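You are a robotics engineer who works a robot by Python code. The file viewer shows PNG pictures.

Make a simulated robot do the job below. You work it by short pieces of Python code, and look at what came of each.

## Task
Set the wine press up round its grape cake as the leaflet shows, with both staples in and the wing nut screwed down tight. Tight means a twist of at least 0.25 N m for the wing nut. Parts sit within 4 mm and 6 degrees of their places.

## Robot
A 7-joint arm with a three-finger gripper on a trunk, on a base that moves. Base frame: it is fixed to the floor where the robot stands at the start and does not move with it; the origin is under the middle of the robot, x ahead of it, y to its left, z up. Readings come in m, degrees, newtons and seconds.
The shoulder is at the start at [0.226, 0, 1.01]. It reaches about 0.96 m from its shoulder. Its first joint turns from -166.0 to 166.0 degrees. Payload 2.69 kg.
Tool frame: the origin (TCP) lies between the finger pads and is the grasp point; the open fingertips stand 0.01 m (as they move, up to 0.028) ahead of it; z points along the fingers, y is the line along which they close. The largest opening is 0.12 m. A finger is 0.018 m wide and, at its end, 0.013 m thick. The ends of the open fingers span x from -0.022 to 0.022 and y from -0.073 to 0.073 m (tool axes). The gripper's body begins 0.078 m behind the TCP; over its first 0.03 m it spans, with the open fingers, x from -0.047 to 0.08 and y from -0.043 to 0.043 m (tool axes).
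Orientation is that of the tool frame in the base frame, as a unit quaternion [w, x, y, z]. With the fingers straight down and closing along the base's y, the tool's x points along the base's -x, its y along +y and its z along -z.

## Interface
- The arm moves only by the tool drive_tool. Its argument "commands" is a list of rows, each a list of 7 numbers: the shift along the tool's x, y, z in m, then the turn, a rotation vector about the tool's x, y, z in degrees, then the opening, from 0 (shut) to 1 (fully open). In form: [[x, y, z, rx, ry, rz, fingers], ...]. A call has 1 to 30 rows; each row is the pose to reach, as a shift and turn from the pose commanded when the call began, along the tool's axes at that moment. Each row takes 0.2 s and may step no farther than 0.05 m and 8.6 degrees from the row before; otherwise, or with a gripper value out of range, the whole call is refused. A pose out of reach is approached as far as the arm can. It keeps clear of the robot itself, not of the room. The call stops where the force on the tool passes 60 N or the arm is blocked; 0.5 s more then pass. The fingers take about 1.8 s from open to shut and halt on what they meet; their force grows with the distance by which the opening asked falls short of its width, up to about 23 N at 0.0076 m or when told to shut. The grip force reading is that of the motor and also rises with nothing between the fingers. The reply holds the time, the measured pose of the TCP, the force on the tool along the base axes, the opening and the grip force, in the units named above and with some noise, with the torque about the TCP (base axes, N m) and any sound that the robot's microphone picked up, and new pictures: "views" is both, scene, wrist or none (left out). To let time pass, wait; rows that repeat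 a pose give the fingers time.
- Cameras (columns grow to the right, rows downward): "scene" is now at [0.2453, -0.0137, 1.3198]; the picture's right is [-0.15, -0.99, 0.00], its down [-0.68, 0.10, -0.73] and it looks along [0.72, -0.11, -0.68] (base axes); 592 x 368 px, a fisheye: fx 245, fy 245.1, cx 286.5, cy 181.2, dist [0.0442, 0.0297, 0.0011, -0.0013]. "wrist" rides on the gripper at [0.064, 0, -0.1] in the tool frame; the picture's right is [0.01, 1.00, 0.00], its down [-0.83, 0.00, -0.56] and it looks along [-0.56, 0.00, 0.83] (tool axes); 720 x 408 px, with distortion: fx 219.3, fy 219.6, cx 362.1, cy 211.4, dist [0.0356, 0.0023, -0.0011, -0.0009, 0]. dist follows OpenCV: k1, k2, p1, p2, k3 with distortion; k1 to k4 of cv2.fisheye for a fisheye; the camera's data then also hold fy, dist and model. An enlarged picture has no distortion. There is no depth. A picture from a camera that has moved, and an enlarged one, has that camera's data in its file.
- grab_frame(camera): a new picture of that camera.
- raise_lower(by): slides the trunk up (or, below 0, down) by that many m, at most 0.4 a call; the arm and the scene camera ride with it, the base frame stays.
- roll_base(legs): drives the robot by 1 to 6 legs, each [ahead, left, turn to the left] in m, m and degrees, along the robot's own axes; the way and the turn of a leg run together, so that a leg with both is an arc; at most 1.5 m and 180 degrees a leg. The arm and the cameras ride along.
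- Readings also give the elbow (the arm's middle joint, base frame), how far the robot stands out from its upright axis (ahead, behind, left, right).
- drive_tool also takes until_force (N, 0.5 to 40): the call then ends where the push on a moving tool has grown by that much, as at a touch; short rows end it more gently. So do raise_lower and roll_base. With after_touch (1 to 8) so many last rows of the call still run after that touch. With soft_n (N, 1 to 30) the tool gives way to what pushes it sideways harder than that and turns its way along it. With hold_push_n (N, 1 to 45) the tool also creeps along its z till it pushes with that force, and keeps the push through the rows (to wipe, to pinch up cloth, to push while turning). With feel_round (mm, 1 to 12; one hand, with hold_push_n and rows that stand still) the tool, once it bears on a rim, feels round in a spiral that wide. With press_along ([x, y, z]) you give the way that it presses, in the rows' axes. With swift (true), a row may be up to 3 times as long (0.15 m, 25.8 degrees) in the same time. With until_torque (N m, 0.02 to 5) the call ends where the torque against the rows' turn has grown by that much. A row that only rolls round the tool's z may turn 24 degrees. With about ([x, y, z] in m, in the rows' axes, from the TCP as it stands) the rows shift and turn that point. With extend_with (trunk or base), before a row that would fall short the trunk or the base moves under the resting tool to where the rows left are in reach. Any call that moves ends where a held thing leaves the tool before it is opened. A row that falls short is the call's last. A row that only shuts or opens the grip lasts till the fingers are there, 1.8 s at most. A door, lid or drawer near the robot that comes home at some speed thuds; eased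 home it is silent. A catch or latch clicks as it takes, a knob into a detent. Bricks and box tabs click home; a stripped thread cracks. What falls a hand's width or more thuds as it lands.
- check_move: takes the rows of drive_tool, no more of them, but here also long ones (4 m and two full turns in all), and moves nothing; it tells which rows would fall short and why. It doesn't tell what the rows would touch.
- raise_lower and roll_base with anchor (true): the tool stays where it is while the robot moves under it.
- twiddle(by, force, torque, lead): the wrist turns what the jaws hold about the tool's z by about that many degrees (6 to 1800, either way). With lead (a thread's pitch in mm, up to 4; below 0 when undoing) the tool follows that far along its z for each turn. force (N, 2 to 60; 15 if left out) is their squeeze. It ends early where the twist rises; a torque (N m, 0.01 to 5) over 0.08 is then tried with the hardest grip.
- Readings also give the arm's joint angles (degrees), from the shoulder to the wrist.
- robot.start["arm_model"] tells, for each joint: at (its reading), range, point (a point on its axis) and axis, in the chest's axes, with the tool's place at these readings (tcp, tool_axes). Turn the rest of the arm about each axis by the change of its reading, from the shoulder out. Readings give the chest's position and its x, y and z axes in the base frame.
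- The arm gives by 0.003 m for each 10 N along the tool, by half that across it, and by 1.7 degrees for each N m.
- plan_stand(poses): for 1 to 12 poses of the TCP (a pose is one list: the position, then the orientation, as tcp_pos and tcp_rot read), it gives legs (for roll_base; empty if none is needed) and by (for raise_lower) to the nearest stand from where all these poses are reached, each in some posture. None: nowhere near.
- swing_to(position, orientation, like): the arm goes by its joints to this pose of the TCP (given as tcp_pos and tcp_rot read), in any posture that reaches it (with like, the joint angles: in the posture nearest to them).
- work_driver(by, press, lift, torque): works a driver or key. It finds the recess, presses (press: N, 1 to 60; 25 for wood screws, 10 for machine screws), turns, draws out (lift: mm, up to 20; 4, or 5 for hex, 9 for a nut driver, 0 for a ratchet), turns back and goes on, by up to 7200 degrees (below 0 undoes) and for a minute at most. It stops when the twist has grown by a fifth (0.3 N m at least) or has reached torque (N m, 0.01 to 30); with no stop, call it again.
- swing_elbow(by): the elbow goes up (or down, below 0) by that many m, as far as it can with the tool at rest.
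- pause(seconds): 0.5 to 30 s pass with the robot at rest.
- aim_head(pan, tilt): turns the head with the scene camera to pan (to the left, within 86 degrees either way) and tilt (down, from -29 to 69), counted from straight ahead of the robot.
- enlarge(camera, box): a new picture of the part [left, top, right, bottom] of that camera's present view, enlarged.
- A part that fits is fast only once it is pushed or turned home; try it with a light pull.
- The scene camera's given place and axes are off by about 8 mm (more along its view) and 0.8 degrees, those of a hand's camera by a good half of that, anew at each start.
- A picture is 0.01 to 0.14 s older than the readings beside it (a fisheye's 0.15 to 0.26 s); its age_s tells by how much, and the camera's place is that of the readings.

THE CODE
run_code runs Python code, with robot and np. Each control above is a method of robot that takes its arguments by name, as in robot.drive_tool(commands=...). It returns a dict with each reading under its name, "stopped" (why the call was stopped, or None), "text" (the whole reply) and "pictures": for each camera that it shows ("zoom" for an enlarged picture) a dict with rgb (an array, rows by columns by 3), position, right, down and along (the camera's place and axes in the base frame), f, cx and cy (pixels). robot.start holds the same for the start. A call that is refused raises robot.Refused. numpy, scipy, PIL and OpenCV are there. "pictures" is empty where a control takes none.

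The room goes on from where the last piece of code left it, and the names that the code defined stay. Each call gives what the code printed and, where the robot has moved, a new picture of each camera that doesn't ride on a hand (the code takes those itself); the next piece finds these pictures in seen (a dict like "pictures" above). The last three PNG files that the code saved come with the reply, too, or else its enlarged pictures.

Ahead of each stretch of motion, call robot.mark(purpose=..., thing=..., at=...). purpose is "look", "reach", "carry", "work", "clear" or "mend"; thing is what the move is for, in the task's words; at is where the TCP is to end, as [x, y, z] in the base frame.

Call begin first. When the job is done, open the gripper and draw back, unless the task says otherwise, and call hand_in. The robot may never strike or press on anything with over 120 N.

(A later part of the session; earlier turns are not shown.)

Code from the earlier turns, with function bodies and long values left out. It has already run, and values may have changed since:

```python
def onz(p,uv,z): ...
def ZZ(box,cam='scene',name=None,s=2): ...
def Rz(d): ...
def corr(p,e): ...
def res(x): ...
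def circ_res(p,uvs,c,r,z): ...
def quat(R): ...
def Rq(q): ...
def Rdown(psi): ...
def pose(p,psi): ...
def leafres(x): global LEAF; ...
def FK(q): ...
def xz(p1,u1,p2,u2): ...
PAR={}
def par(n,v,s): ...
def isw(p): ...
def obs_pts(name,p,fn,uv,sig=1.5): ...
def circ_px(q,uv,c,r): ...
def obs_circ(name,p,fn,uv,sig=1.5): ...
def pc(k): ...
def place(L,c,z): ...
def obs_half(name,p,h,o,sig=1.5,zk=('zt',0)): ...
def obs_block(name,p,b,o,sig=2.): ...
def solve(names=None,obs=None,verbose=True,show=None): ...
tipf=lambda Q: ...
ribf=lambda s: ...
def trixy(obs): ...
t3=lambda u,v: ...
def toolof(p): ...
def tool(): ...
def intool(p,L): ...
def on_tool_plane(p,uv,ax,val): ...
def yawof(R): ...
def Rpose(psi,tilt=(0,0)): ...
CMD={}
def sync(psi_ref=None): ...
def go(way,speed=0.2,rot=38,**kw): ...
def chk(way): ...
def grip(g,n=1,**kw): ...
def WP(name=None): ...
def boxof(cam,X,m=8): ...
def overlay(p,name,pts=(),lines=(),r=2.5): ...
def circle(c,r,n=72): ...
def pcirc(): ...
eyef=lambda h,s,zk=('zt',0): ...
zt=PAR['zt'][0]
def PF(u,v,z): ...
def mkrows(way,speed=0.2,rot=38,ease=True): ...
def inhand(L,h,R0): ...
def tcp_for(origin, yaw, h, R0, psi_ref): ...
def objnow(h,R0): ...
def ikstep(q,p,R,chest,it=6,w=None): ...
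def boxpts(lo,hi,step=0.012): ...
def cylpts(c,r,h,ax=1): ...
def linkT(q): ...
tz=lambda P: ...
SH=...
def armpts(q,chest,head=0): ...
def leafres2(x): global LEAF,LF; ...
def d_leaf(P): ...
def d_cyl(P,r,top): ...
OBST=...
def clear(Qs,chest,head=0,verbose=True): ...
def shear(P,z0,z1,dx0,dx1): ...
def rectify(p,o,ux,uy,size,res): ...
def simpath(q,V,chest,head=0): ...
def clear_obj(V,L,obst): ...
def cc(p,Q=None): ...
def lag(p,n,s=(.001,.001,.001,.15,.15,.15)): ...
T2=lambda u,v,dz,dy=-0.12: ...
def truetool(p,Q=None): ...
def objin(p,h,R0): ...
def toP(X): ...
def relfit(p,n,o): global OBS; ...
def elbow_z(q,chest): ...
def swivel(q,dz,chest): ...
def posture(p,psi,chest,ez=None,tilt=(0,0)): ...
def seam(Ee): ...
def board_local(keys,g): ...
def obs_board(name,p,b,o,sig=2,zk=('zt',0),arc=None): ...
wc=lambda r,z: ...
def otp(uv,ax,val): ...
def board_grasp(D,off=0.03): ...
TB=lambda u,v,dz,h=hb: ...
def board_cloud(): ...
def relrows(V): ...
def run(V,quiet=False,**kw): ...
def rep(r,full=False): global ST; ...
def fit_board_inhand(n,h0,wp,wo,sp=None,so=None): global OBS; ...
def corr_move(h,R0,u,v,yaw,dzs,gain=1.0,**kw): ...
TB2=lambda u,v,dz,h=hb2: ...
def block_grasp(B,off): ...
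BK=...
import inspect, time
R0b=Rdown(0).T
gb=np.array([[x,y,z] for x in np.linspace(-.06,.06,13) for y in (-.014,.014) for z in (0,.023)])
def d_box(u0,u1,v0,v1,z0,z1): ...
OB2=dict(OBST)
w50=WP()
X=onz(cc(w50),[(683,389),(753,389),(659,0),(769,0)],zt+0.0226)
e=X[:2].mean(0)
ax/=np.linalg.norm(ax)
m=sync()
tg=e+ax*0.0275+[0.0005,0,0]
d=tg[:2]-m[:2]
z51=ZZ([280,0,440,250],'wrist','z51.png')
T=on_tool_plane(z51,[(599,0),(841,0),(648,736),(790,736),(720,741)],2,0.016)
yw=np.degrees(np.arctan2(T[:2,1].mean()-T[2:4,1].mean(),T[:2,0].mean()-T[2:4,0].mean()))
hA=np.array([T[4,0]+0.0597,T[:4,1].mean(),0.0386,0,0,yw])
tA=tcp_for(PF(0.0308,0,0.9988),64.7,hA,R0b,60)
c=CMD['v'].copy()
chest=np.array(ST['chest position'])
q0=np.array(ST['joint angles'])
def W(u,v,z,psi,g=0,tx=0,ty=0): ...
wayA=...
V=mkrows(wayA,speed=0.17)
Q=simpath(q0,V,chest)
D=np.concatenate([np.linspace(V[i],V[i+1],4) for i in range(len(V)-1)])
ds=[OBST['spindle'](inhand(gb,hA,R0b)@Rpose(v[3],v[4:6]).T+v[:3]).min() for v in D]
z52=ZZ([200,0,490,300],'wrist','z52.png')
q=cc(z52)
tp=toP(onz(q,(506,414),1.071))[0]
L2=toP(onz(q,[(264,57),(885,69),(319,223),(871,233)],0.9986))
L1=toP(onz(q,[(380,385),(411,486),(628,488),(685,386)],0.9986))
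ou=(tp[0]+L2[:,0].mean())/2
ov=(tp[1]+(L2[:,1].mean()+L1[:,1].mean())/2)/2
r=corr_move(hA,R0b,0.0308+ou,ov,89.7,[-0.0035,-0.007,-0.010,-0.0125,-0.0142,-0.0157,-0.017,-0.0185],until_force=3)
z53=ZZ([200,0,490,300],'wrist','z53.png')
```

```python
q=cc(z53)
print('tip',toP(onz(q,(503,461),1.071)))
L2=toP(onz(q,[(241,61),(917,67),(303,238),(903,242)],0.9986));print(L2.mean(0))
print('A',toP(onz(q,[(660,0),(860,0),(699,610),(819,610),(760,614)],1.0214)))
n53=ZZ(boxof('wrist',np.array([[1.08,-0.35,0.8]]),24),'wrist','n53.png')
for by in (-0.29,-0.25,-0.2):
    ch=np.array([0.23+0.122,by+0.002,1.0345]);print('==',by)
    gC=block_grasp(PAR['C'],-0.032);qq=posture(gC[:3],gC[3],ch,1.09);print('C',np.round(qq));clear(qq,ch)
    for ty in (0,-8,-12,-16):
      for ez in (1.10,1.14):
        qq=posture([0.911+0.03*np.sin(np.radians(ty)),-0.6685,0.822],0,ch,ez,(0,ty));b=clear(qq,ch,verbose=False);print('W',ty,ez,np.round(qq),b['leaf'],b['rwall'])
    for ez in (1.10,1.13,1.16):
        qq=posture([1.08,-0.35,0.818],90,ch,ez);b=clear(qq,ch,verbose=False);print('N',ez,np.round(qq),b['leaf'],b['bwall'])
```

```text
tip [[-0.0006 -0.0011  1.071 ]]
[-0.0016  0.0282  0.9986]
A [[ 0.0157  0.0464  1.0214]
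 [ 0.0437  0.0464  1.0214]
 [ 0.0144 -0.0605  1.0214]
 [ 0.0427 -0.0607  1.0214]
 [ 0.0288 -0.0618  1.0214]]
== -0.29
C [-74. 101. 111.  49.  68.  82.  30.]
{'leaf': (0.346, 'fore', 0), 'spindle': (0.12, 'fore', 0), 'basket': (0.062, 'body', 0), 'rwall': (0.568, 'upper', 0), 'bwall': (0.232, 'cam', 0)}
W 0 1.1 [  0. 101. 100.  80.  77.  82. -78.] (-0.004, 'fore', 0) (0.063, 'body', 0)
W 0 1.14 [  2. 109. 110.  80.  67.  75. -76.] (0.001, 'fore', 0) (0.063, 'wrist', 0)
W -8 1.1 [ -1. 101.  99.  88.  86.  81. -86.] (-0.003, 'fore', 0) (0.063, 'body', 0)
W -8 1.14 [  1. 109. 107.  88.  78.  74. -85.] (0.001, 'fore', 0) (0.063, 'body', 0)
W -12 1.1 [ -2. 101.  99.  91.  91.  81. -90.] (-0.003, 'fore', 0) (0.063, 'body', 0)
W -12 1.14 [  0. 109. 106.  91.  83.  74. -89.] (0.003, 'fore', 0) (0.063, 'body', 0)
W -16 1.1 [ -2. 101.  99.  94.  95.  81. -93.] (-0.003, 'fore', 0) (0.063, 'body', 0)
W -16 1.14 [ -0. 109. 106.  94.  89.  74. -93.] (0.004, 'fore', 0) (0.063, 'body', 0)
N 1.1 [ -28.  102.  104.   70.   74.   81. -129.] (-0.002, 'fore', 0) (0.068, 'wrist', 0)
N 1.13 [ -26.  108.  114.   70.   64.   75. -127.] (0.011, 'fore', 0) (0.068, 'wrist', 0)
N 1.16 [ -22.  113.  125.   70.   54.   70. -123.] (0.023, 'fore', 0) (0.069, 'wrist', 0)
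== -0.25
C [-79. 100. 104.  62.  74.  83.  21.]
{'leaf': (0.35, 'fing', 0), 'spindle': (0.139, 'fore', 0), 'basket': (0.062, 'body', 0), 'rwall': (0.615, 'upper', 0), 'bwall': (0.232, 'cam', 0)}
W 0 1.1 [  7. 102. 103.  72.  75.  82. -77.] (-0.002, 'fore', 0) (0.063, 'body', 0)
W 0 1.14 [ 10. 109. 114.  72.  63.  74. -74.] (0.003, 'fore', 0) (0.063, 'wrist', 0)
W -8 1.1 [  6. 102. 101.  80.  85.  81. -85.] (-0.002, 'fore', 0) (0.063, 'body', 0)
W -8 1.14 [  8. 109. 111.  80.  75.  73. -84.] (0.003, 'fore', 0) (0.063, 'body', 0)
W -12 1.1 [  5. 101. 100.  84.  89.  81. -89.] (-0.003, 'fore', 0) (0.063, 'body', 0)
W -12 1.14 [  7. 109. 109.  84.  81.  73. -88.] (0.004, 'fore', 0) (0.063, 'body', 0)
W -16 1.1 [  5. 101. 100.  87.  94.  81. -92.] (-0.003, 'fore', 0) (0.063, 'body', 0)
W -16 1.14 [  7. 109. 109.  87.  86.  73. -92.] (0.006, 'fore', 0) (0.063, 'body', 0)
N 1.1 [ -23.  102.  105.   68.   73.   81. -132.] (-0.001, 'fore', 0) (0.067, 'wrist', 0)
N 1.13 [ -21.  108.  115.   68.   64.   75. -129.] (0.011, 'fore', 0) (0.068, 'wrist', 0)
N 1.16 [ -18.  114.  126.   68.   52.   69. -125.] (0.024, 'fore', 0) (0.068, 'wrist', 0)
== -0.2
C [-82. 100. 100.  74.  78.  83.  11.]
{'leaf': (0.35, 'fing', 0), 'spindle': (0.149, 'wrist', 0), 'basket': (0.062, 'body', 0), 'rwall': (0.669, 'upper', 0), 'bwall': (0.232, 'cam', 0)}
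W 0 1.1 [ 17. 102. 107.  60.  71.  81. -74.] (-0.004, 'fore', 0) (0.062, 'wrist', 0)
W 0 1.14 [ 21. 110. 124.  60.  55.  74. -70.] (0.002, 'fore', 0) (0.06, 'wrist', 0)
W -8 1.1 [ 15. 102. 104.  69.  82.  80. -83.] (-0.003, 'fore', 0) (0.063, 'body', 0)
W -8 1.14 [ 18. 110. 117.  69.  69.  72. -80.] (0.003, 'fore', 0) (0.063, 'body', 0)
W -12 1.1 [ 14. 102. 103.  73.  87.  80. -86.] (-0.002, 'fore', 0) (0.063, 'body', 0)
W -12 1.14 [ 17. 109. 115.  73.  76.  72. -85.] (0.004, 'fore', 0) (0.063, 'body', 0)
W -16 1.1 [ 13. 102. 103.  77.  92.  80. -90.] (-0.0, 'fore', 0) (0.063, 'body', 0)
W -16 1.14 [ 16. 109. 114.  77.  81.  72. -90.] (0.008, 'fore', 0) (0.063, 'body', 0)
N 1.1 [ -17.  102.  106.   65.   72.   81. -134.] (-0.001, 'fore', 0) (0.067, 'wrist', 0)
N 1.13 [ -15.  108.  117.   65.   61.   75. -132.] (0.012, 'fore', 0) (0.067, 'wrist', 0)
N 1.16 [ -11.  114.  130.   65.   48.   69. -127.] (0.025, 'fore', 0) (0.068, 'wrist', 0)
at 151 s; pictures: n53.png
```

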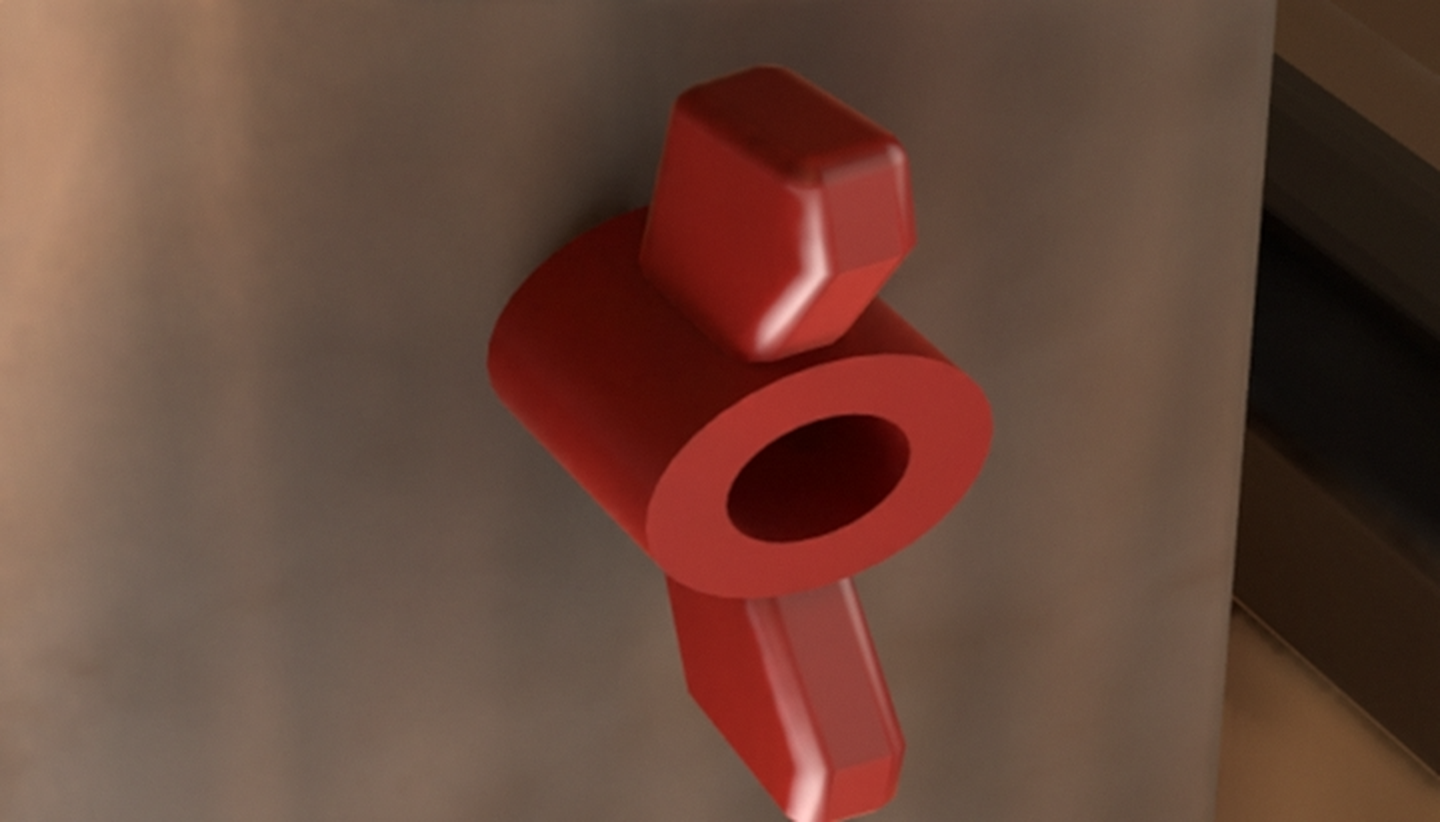

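```python
print([(n,i,np.round(P.min(0),3).tolist(),np.round(P.max(0),3).tolist()) for n,i,P in SH])
t0=time.time()
for bx,by in ((0.23,-0.44),(0.2,-0.44),(0.1,-0.44),(0.23,-0.30),(0.15,-0.30)):
    ch=np.array([bx+0.122,by+0.002,1.0345]);print('==',bx,by)
    for ty,tx in ((0,0),(-12,0),(-12,4),(-20,0),(-20,5)):
      out=[]
      for ez in (1.08,1.135):
        qq=posture([0.911+0.03*np.sin(np.radians(ty)),-0.6685-0.03*np.sin(np.radians(tx)),0.822],0,ch,ez,(tx,ty));b=clear(qq,ch,verbose=False);out+=[int(qq[3]),b['leaf'][:2],b['rwall'][:2]]
      print(ty,tx,out)
print(time.time()-t0)
```

```text
[('upper', 2, [0.057, -0.045, -0.32], [0.172, 0.045, -0.108]), ('elbow', 3, [0.083, -0.056, -0.412], [0.187, 0.056, -0.308]), ('l4', 3, [0.065, -0.042, -0.475], [0.177, 0.042, -0.39]), ('fore', 4, [0.066, -0.034, -0.69], [0.134, 0.034, -0.475]), ('wrist', 5, [0.066, -0.041, -0.754], [0.134, 0.041, -0.686]), ('l6', 5, [0.062, -0.038, -0.82], [0.138, 0.038, -0.75]), ('body', 6, [0.07, -0.043, -0.878], [0.147, 0.043, -0.82]), ('cam', 6, [0.015, -0.02, -0.86], [0.05, 0.02, -0.828]), ('fing', 6, [0.078, -0.035, -0.986], [0.122, 0.035, -0.878])]
== 0.23 -0.44
0 0 [100, (-0.004, 'fore'), (0.063, 'body'), 100, (0.001, 'fore'), (0.063, 'wrist')]
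-12 0 [111, (-0.003, 'fore'), (0.063, 'body'), 111, (0.003, 'fore'), (0.063, 'body')]
-12 4 [109, (-0.003, 'fore'), (0.052, 'body'), 109, (0.005, 'fore'), (0.052, 'body')]
-20 0 [117, (0.007, 'fore'), (0.063, 'body'), 117, (0.015, 'fore'), (0.063, 'body')]
-20 5 [114, (0.006, 'fore'), (0.047, 'wrist'), 114, (0.017, 'fore'), (0.046, 'wrist')]
== 0.2 -0.44
0 0 [94, (-0.003, 'fore'), (0.061, 'wrist'), 94, (-0.001, 'fore'), (0.06, 'wrist')]
-12 0 [105, (-0.003, 'fore'), (0.063, 'body'), 105, (0.001, 'fore'), (0.063, 'body')]
-12 4 [103, (-0.004, 'fore'), (0.049, 'wrist'), 103, (0.005, 'fore'), (0.049, 'wrist')]
-20 0 [112, (0.012, 'fore'), (0.063, 'body'), 112, (0.02, 'fore'), (0.063, 'body')]
-20 5 [109, (0.013, 'fore'), (0.048, 'l6'), 109, (0.024, 'fore'), (0.048, 'l6')]
== 0.1 -0.44
0 0 [69, (-0.004, 'fore'), (0.055, 'wrist'), 69, (0.0, 'fore'), (0.054, 'wrist')]
-12 0 [84, (0.009, 'fore'), (0.059, 'wrist'), 84, (0.015, 'fore'), (0.059, 'wrist')]
-12 4 [82, (0.015, 'fore'), (0.041, 'wrist'), 82, (0.024, 'fore'), (0.041, 'wrist')]
-20 0 [92, (0.029, 'fore'), (0.062, 'wrist'), 92, (0.035, 'fore'), (0.063, 'wrist')]
-20 5 [90, (0.035, 'fore'), (0.04, 'wrist'), 90, (0.044, 'fore'), (0.041, 'wrist')]
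== 0.23 -0.3
0 0 [81, (-0.004, 'fore'), (0.063, 'body'), 81, (-0.0, 'fore'), (0.063, 'body')]
-12 0 [92, (-0.004, 'fore'), (0.063, 'body'), 92, (0.001, 'fore'), (0.063, 'body')]
-12 4 [89, (-0.004, 'fore'), (0.052, 'body'), 89, (0.004, 'fore'), (0.052, 'body')]
-20 0 [98, (0.003, 'fore'), (0.063, 'body'), 98, (0.012, 'fore'), (0.063, 'body')]
-20 5 [94, (0.004, 'fore'), (0.046, 'wrist'), 94, (0.015, 'fore'), (0.045, 'wrist')]
== 0.15 -0.3
0 0 [61, (-0.003, 'fore'), (0.058, 'wrist'), 61, (0.002, 'fore'), (0.056, 'wrist')]
-12 0 [76, (0.0, 'fore'), (0.063, 'body'), 76, (0.006, 'fore'), (0.063, 'wrist')]
-12 4 [72, (0.003, 'fore'), (0.045, 'wrist'), 72, (0.014, 'fore'), (0.045, 'wrist')]
-20 0 [84, (0.019, 'fore'), (0.063, 'body'), 84, (0.026, 'fore'), (0.063, 'body')]
-20 5 [80, (0.023, 'fore'), (0.045, 'wrist'), 80, (0.034, 'fore'), (0.046, 'wrist')]
1.886723518371582
at 151 s; pictures: none, as the robot has not moved
```

```python
c=CMD['v'].copy()
way=[[c[0],c[1]-0.003,c[2]+0.028,c[3],0,0,.35],[0.868,-0.016,1.13,45,0,0,.38]]
r=chk(way);assert 'every row' in r['text']
robot.mark(purpose='clear',thing='first upper block',at=[0.868,-0.016,1.13])
r=grip(0.35)
z54=ZZ([200,0,490,300],'wrist')
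r=go(way)
w55=WP('w55.png');n55=ZZ(boxof('wrist',np.array([[1.08,-0.35,0.8]]),24),'wrist')
assert sync()[2]>1.122
gC=block_grasp(PAR['C'],-0.032)
robot.mark(purpose='reach',thing='second upper block',at=[float(x) for x in gC[:3]])
def roll(legs):
    m0=sync();r=robot.roll_base(legs=legs);rep(r);m1=sync();CMD['v'][:4]+=(m1-m0)[:4];print(r['robot x, y, heading'],CMD['v'],m1);return r
r=roll([[0,0.19,0]])
c=CMD['v'].copy();chest=np.array(ST['chest position']);q0=np.array(ST['joint angles'])
way=[[gC[0]-0.004,gC[1]-0.006,1.04,12,0,0,.38],[gC[0]-0.003,gC[1],0.93,gC[3],0,0,.38],[gC[0]-0.003,gC[1],0.86,gC[3],0,0,.38]]
V=mkrows(way);Q=simpath(q0,V,chest);print(np.round(Q[-1]));clear(Q,chest);r=chk(way+[list(gC)+[0,0,.38]])
w56=WP();overlay(w56,'w56.png',[place(BK,PAR['C'],zt)])
```

```text
6 every row is in reach
time: 151.9 | tcp_pos: [0.8604, -0.0022, 1.0381] | force: [-1.1, 0.5, -0.6] | mean force: [-0.2, 0.21, 0.23] | ft_torque: [0.02, 0.0, -0.03] | grip_width: 0.0425 | gripper_force: 0.1 | joint angles: [-75.6, 110.4, 82.9, 58.5, 75.7, 106.6, -50.1] | elbow: [0.5376, -0.1186, 1.1628] | joints allow a turn about the tool's z of: [220.0, -120.0]
   cmd [ 0.8589 -0.0009  1.0379 64.6565  0.      0.    ] meas [ 0.8613 -0.0033  1.0378 64.2049 -0.2365  0.2566]
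time: 153.5 | tcp_pos: [0.8705, -0.0151, 1.1322] | force: [-0.6, -0.3, -0.7] | ft_torque: [0.0, 0.01, 0.01] | grip_width: 0.0453 | gripper_force: 0.1 | joint angles: [-65.9, 117.5, 82.1, 40.8, 76.3, 115.7, -24.4] | elbow: [0.583, -0.1628, 1.2066] | joints allow a turn about the tool's z of: [190.0, -150.0]
   cmd [ 0.868 -0.016  1.13  45.     0.     0.   ] meas [ 0.8707 -0.0152  1.1307 44.9714 -0.5089  0.1704]
time: 155.7 | tcp_pos: [0.8678, 0.174, 1.1311] | force: [0.3, -0.1, 0.4] | ft_torque: [0.01, -0.04, -0.01] | grip_width: 0.0453 | gripper_force: 0.1 | joint angles: [-66.0, 117.5, 82.1, 41.1, 76.3, 115.5, -24.4] | elbow: [0.5816, 0.0308, 1.2068]
[0.1989, -0.2479, 0.6] [ 0.8659  0.1728  1.1304 44.8568  0.      0.    ] [ 0.8686  0.1736  1.1312 44.8282 -0.2975  0.1639]
[-74.  98.  94.  54.  82.  92.  22.]
{'leaf': (0.328, 'fing', 0), 'spindle': (0.099, 'fing', 0), 'basket': (0.062, 'body', 10), 'rwall': (0.578, 'upper', 1), 'bwall': (0.234, 'cam', 4)}
12 every row is in reach
at 156 s; pictures: scene, w55.png, w56.png
```

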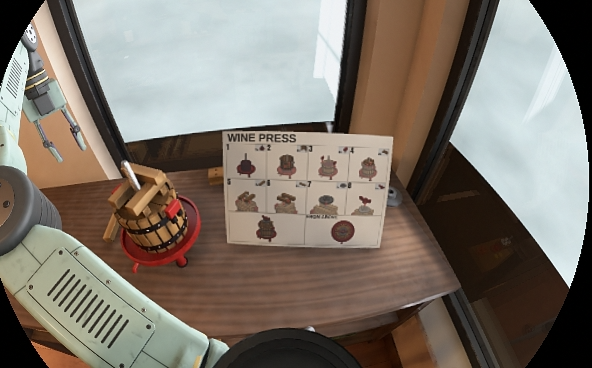

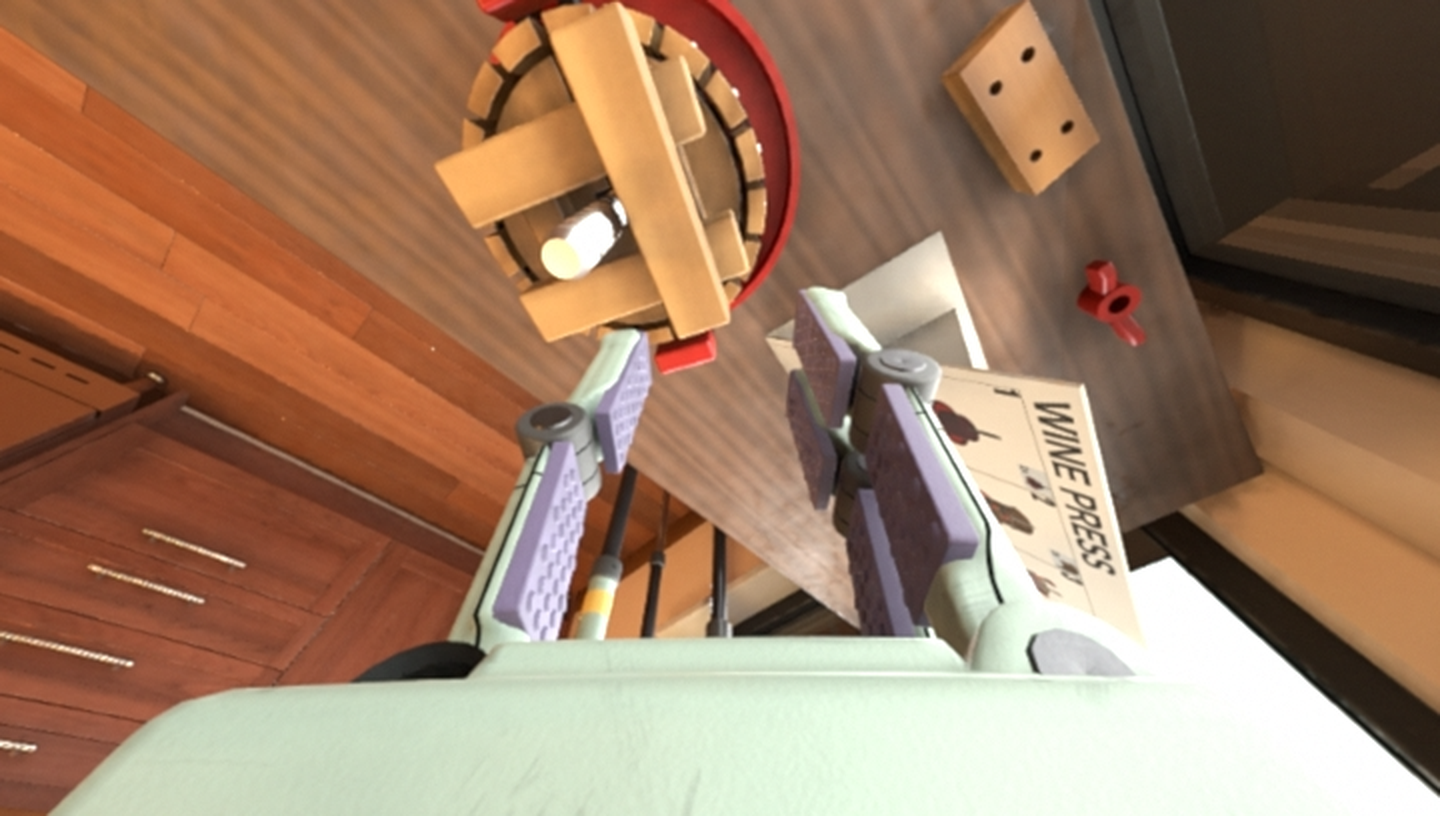

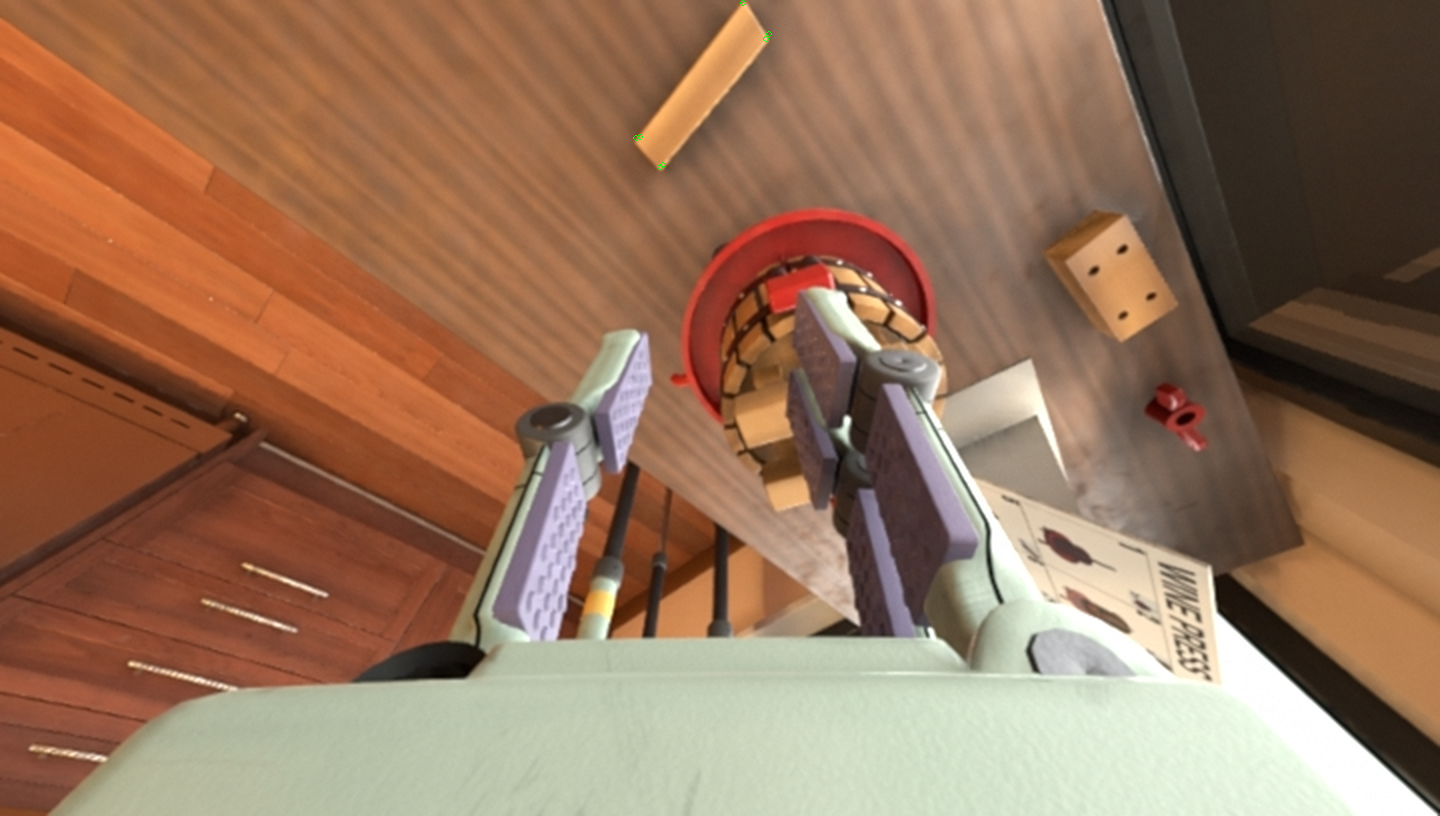

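```python
way=[[gC[0]-0.004,gC[1]-0.006,1.04,12,0,0,.38],[gC[0]-0.003,gC[1]-0.001,0.93,gC[3],0,0,.38],[gC[0]-0.003,gC[1]-0.001,0.85,gC[3],0,0,.38]]
r=go(way)
w57=WP();overlay(w57,'w57.png',[place(BK,PAR['C'],zt)])
```

```text
time: 158.5 | tcp_pos: [0.8832, 0.2444, 0.8503] | force: [0.2, 0.3, -0.1] | ft_torque: [-0.01, 0.01, 0.03] | grip_width: 0.0453 | gripper_force: 0.1 | joint angles: [-72.7, 94.8, 89.9, 52.9, 86.2, 93.1, 22.1] | elbow: [0.5578, 0.0853, 1.0651] | joints allow a turn about the tool's z of: [150.0, -190.0]
   cmd [ 0.8798  0.2422  0.85   -1.7365  0.      0.    ] meas [ 0.8831  0.2443  0.8492 -1.7078 -0.1878  0.1772]
at 159 s; pictures: scene, w57.png
```

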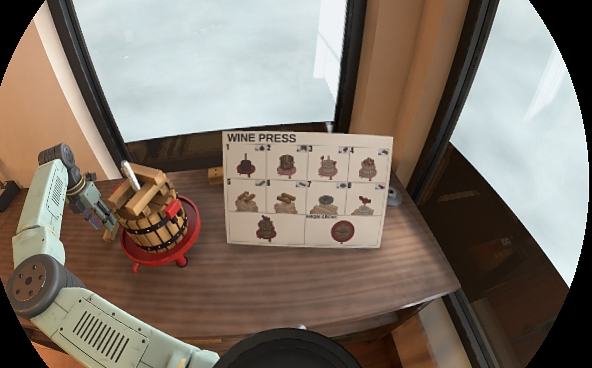

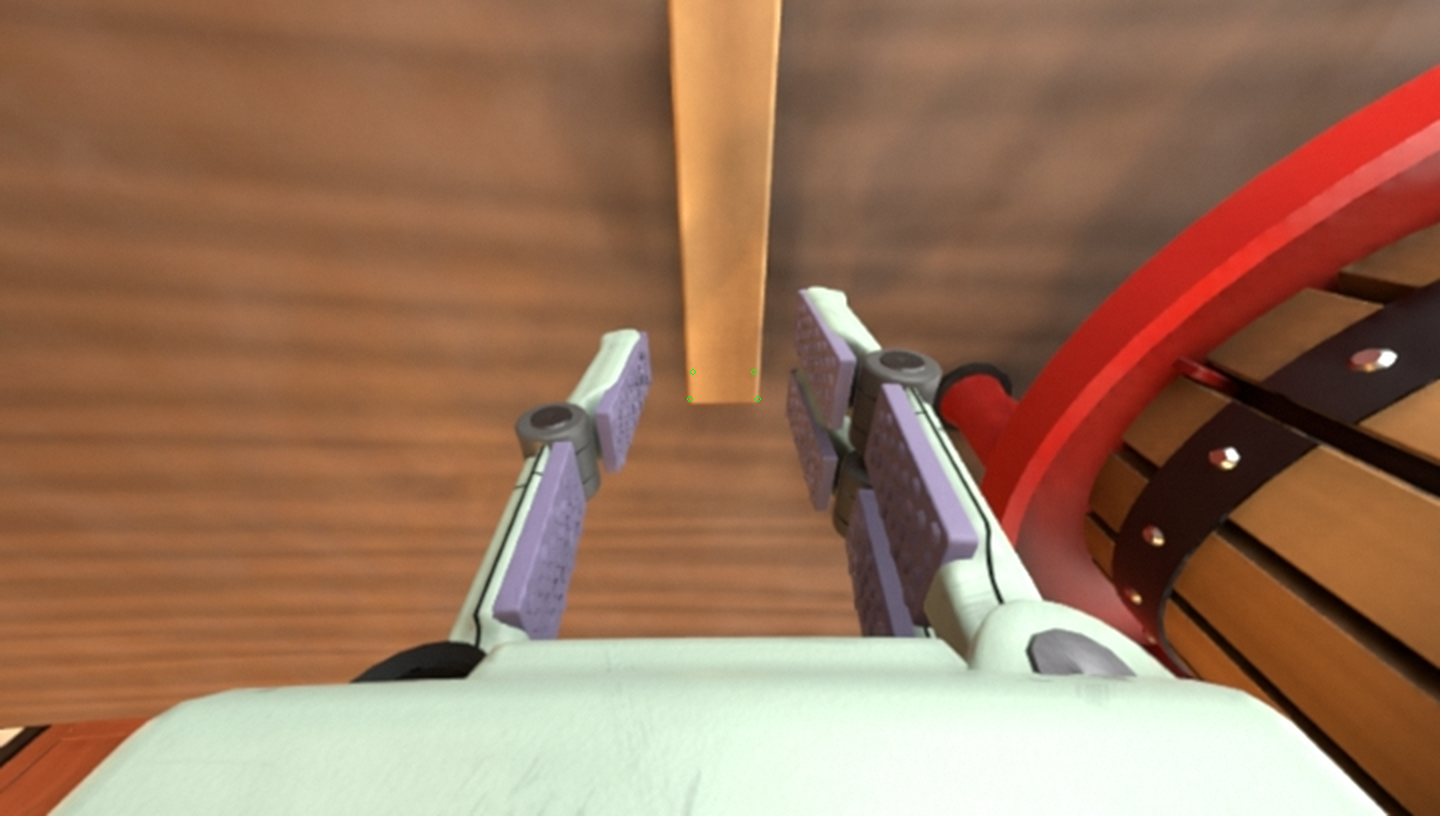

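```python
X=onz(cc(w57),[(687,403),(760,403),(669,0),(782,0)],zt+0.0226);print(X)
e=X[:2].mean(0);ax=X[2:].mean(0)-e;ax/=np.linalg.norm(ax);print(np.degrees(np.arctan2(ax[1],ax[0])))
m=sync();c=CMD['v'].copy()
tg=e+ax*0.027+[0,0.0005,0]
d=tg[:2]-m[:2];print(d)
r=go([[c[0]+d[0],c[1]+d[1],0.833,c[3],0,0,.38],[c[0]+d[0],c[1]+d[1],0.8165,c[3],0,0,.36]],speed=0.08)
r=grip(0)
z58=ZZ([280,0,440,250],'wrist','z58.png')
```

```text
[[0.8541 0.2588 0.8004]
 [0.8531 0.2298 0.8004]
 [0.968  0.2545 0.8004]
 [0.9674 0.227  0.8004]]
-1.7922987309604013
[-0.0025 -0.0003]
time: 159.9 | tcp_pos: [0.8794, 0.2438, 0.8165] | force: [-0.1, -0.1, 0.6] | ft_torque: [-0.02, -0.01, -0.01] | grip_width: 0.0453 | gripper_force: 0.0 | joint angles: [-73.8, 92.3, 91.2, 55.1, 87.4, 90.4, 21.2] | elbow: [0.5527, 0.0884, 1.0475] | joints allow a turn about the tool's z of: [150.0, -190.0]
   cmd [ 0.8773  0.2418  0.8165 -1.7365  0.      0.    ] meas [ 0.8807  0.2435  0.816  -1.7877 -0.0478  0.0468]
time: 160.8 | tcp_pos: [0.8794, 0.2433, 0.8166] | force: [0.1, 0.2, 0.3] | mean force: [0.09, 0.06, 0.0] | ft_torque: [0.02, -0.02, 0.04] | grip_width: 0.028 | gripper_force: 22.5 | joint angles: [-73.9, 92.3, 91.2, 55.2, 87.4, 90.4, 21.1] | elbow: [0.5524, 0.0925, 1.0473] | joints allow a turn about the tool's z of: [150.0, -190.0]
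   cmd [ 0.8773  0.2418  0.8165 -1.7365  0.      0.    ] meas [ 0.8807  0.243   0.8162 -1.7876 -0.0478  0.0492]
at 161 s; pictures: scene, z58.png
```

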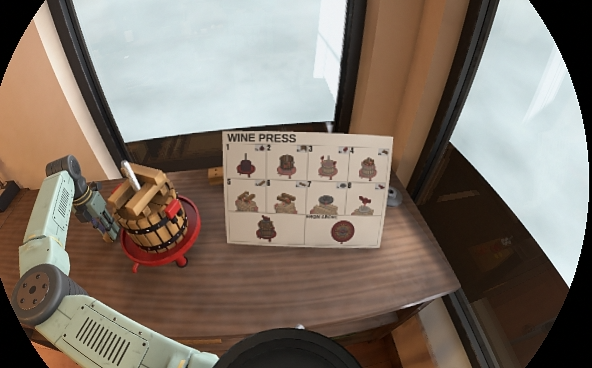

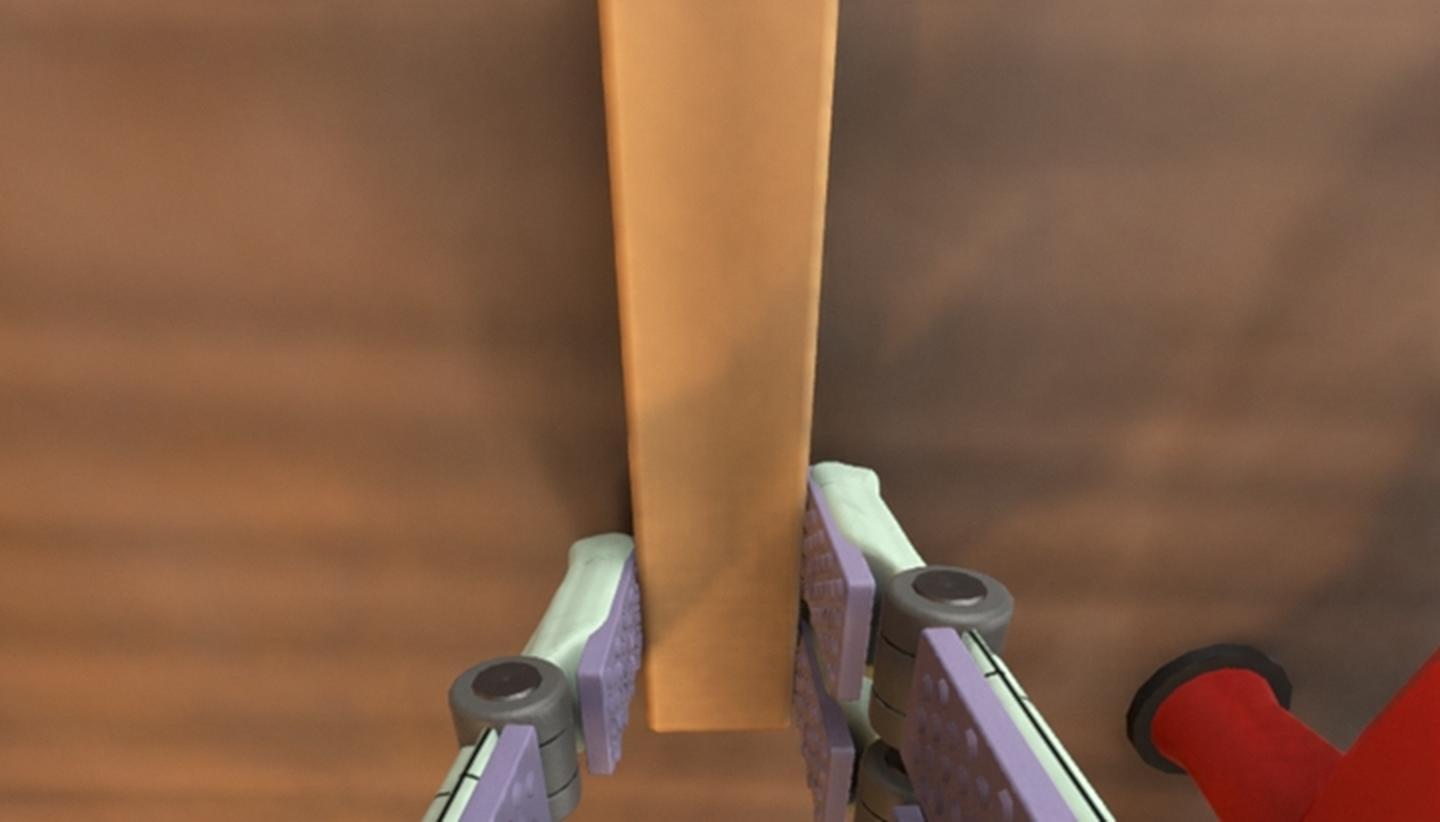

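```python
T=on_tool_plane(z58,[(597,0),(839,0),(648,726),(791,726),(720,731)],2,0.016);print(T)
yw=np.degrees(np.arctan2(T[:2,1].mean()-T[2:4,1].mean(),T[:2,0].mean()-T[2:4,0].mean()))
hC=np.array([T[4,0]+0.0597,T[:4,1].mean(),0.0386,0,0,yw]);print(hC)
tC=tcp_for(PF(-0.0308,0,0.9988),-115.3,hC,R0b,-100);print(tC)
OB2['U1']=d_box(.017,.045,-.06,.06,0.99,1.022)
c=CMD['v'].copy();chest=np.array(ST['chest position']);q0=np.array(ST['joint angles'])
wayC=[[c[0],c[1],0.89,c[3]-8,0,0,0],[0.865,0.235,1.01,-50,0,0,0],W(-0.060,0.16,1.068,-100),W(-0.042,0.08,1.068,tC[3]),[tC[0]-0.004,tC[1]+0.000,tC[2]+0.014,tC[3],0,0,0]]
V=mkrows(wayC,speed=0.17);Q=simpath(q0,V,chest);print(np.round(Q[-1]));clear(Q,chest);clear_obj(V,inhand(gb,hC,R0b),OB2);r=chk(wayC)
D=np.concatenate([np.linspace(V[i],V[i+1],4) for i in range(len(V)-1)])
ds=[OBST['spindle'](inhand(gb,hC,R0b)@Rpose(v[3],v[4:6]).T+v[:3]).min() for v in D];print(np.round(ds[-32:],3))
db=[OBST['basket'](inhand(gb,hC,R0b)@Rpose(v[3],v[4:6]).T+v[:3]).min() for v in D]
assert 'every row' in r['text'] and min(ds)>0.007 and min(db)>0.025
robot.mark(purpose='carry',thing='second upper block',at=[float(x) for x in tC[:3]])
r=run(V);print(objnow(hC,R0b))
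z59=ZZ([200,0,490,300],'wrist','z59.png')
```

```text
[[ 0.0794 -0.0148  0.016 ]
 [ 0.0795  0.0133  0.016 ]
 [-0.025  -0.0145  0.016 ]
 [-0.025   0.0132  0.016 ]
 [-0.0262 -0.0006  0.016 ]]
[ 0.0335 -0.0007  0.0386  0.      0.     -0.063 ]
[   0.8345    0.0829    1.0374 -115.363     0.        0.    ]
[-85. 114.  77.  84.  67. 104. 111.]
{'leaf': (0.228, 'fing', 20), 'spindle': (0.001, 'fing', 20), 'basket': (0.046, 'fing', 20), 'rwall': (0.59, 'upper', 13), 'bwall': (0.235, 'cam', 2)}
{'leaf': (0.1968, 19), 'spindle': (0.0115, 19), 'basket': (0.0216, 8), 'rwall': (0.7671, 19), 'bwall': (0.2281, 1), 'L1': (0.0138, 19), 'L2': (0.0138, 19), 'U1': (0.0374, 19)}
20 every row is in reach
[0.081 0.079 0.077 0.076 0.076 0.075 0.072 0.069 0.069 0.062 0.055 0.049 0.049 0.039 0.031 0.025 0.025 0.02  0.019 0.018 0.018 0.017 0.015 0.014
 0.014 0.014 0.013 0.012 0.012 0.012 0.012 0.011]
Traceback (most recent call last):
  File "code104", line 12, in <module>
    assert 'every row' in r['text'] and min(ds)>0.007 and min(db)>0.025
           ^^^^^^^^^^^^^^^^^^^^^^^^^^^^^^^^^^^^^^^^^^^^^^^^^^^^^^^^^^^^
AssertionError
at 161 s; pictures: scene
```

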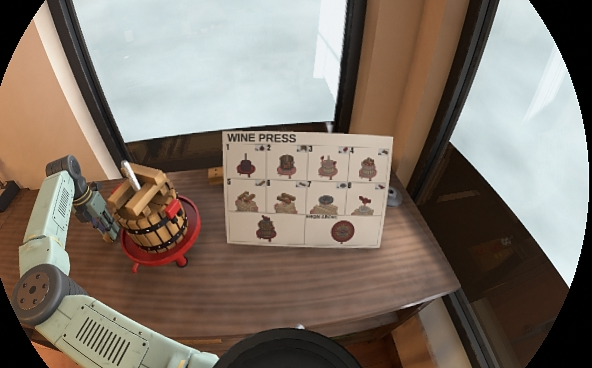

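```python
wayC=[[c[0],c[1],0.90,c[3]-8,0,0,0],[0.865,0.24,1.035,-48,0,0,0],W(-0.058,0.16,1.072,-100),W(-0.040,0.08,1.068,tC[3]),[tC[0]-0.004,tC[1]-0.001,tC[2]+0.014,tC[3],0,0,0]]
V=mkrows(wayC,speed=0.17);clear_obj(V,inhand(gb,hC,R0b),OB2);r=chk(wayC)
D=np.concatenate([np.linspace(V[i],V[i+1],4) for i in range(len(V)-1)])
ds=[OBST['spindle'](inhand(gb,hC,R0b)@Rpose(v[3],v[4:6]).T+v[:3]).min() for v in D]
db=[OBST['basket'](inhand(gb,hC,R0b)@Rpose(v[3],v[4:6]).T+v[:3]).min() for v in D]
assert 'every row' in r['text'] and min(ds)>0.007 and min(db)>0.025
robot.mark(purpose='carry',thing='second upper block',at=[float(x) for x in tC[:3]])
r=run(V);print(objnow(hC,R0b))
z59=ZZ([200,0,490,300],'wrist','z59.png')
```

```text
{'leaf': (0.196, 19), 'spindle': (0.0111, 19), 'basket': (0.0378, 19), 'rwall': (0.7661, 19), 'bwall': (0.228, 1), 'L1': (0.0138, 19), 'L2': (0.0138, 19), 'U1': (0.037, 19)}
20 every row is in reach
time: 165.3 | tcp_pos: [0.8327, 0.0861, 1.0533] | force: [-0.7, 0.6, -0.3] | ft_torque: [0.0, -0.03, 0.03] | grip_width: 0.028 | gripper_force: 22.7 | joint angles: [-82.8, 109.1, 72.5, 83.1, 72.0, 108.8, 109.7] | elbow: [0.4915, 0.0851, 1.1619] | joints allow a turn about the tool's z of: [60.0, -50.0]
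   cmd [   0.8305    0.0819    1.0514 -115.363     0.        0.    ] meas [   0.8327    0.0846    1.0523 -115.2382   -0.0941   -0.0147]
(array([-0.0331,  0.0007,  1.0138]), np.float64(-89.87276637916158), array([-0.0536,  0.0788]))
at 165 s; pictures: scene, z59.png
```

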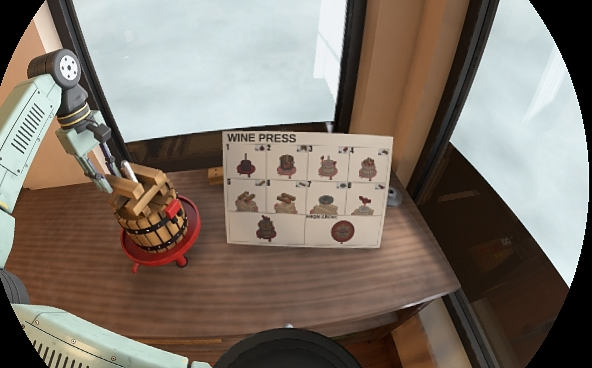

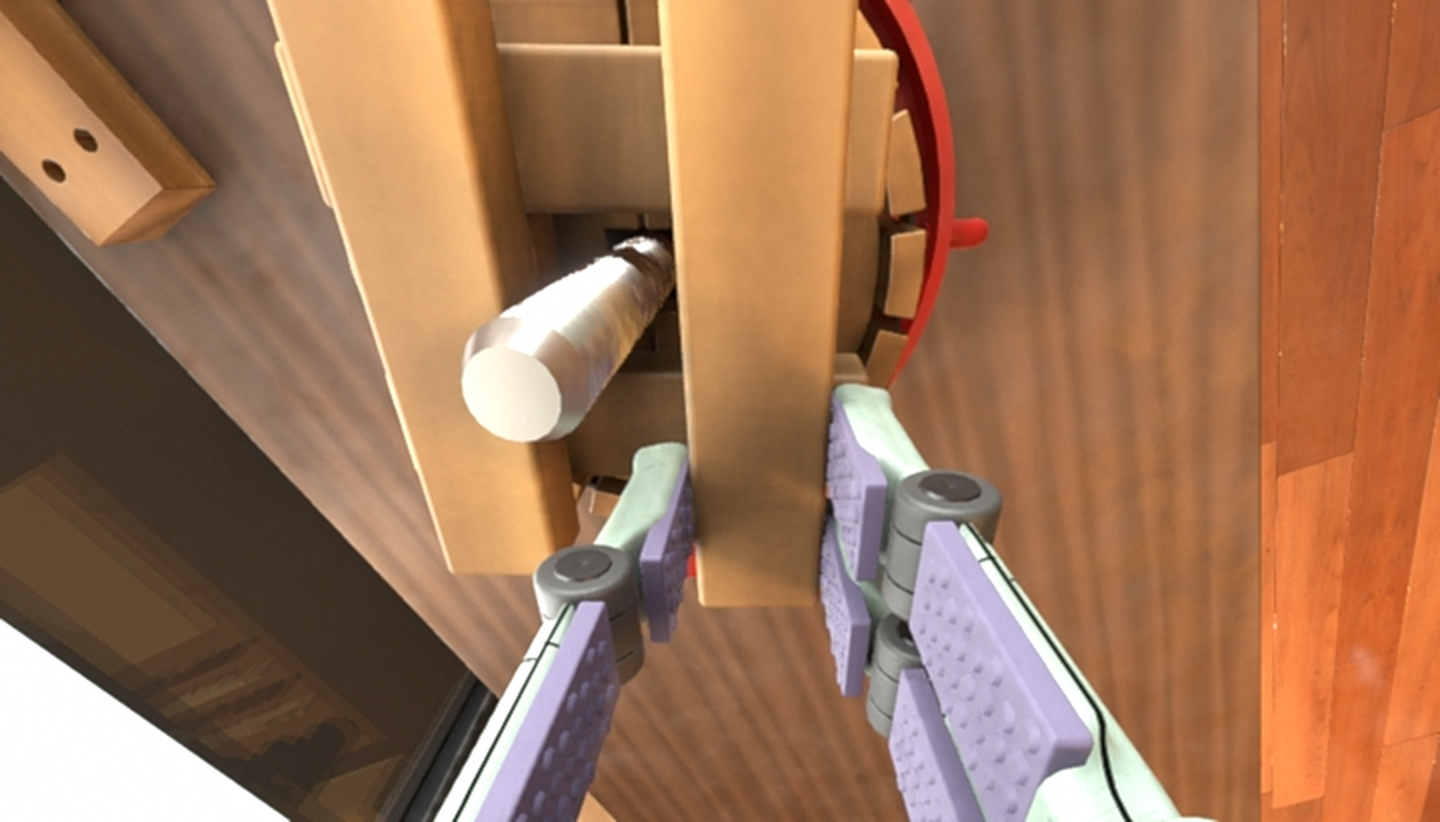

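```python
q=cc(z59)
tp=toP(onz(q,(511,394),1.071))[0];print('tip',tp)
L1=toP(onz(q,[(274,42),(898,50),(329,207),(884,216)],0.9986));print(L1,L1.mean(0))
U1=toP(onz(q,[(267,0),(438,0),(450,571),(500,574)],1.0214));print(U1)
ou=(tp[0]+L1[:,0].mean())/2;ov=(tp[1]+L1[:,1].mean()+0.0308)/2;print(ou,ov)
assert abs(ou)<0.004 and abs(ov)<0.004
r=corr_move(hC,R0b,-0.0308+ou,ov,-90.2,[-0.0035,-0.007,-0.0105,-0.013,-0.0148,-0.0163,-0.0177,-0.019],until_force=3)
z60=ZZ([200,0,490,300],'wrist','z60.png')
```

```text
tip [-0.0002 -0.0003  1.071 ]
[[ 0.0589 -0.0448  0.9986]
 [-0.0598 -0.0445  0.9986]
 [ 0.0588 -0.0179  0.9986]
 [-0.0602 -0.0169  0.9986]] [-0.0006 -0.031   0.9986]
[[ 0.0442 -0.0471  1.0214]
 [ 0.0175 -0.0473  1.0214]
 [ 0.045   0.0601  1.0214]
 [ 0.0326  0.061   1.0214]]
-0.000377282070763177 -0.0002916045264903695
time: 167.2 | tcp_pos: [0.8335, 0.0818, 1.0386] | force: [0.2, -1.0, 0.4] | ft_torque: [0.04, -0.05, -0.01] | grip_width: 0.028 | gripper_force: 22.6 | joint angles: [-83.0, 107.9, 73.2, 84.7, 72.7, 107.6, 109.3] | elbow: [0.494, 0.0871, 1.1531] | joints allow a turn about the tool's z of: [60.0, -60.0] | stopped in row 7: the force on the tool changed by as much as was asked; the commanded pose now lies on the row's line, as far along as the tool got
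   cmd [   0.832     0.0801    1.0371 -115.6902    0.        0.    ] meas [   0.8334    0.0808    1.0371 -115.7685   -0.1004    0.0137]
(array([-0.0311, -0.0025,  0.9985]), np.float64(-90.40300697358887), array([-0.0305,  0.0966]))
at 167 s; pictures: scene, z60.png
```

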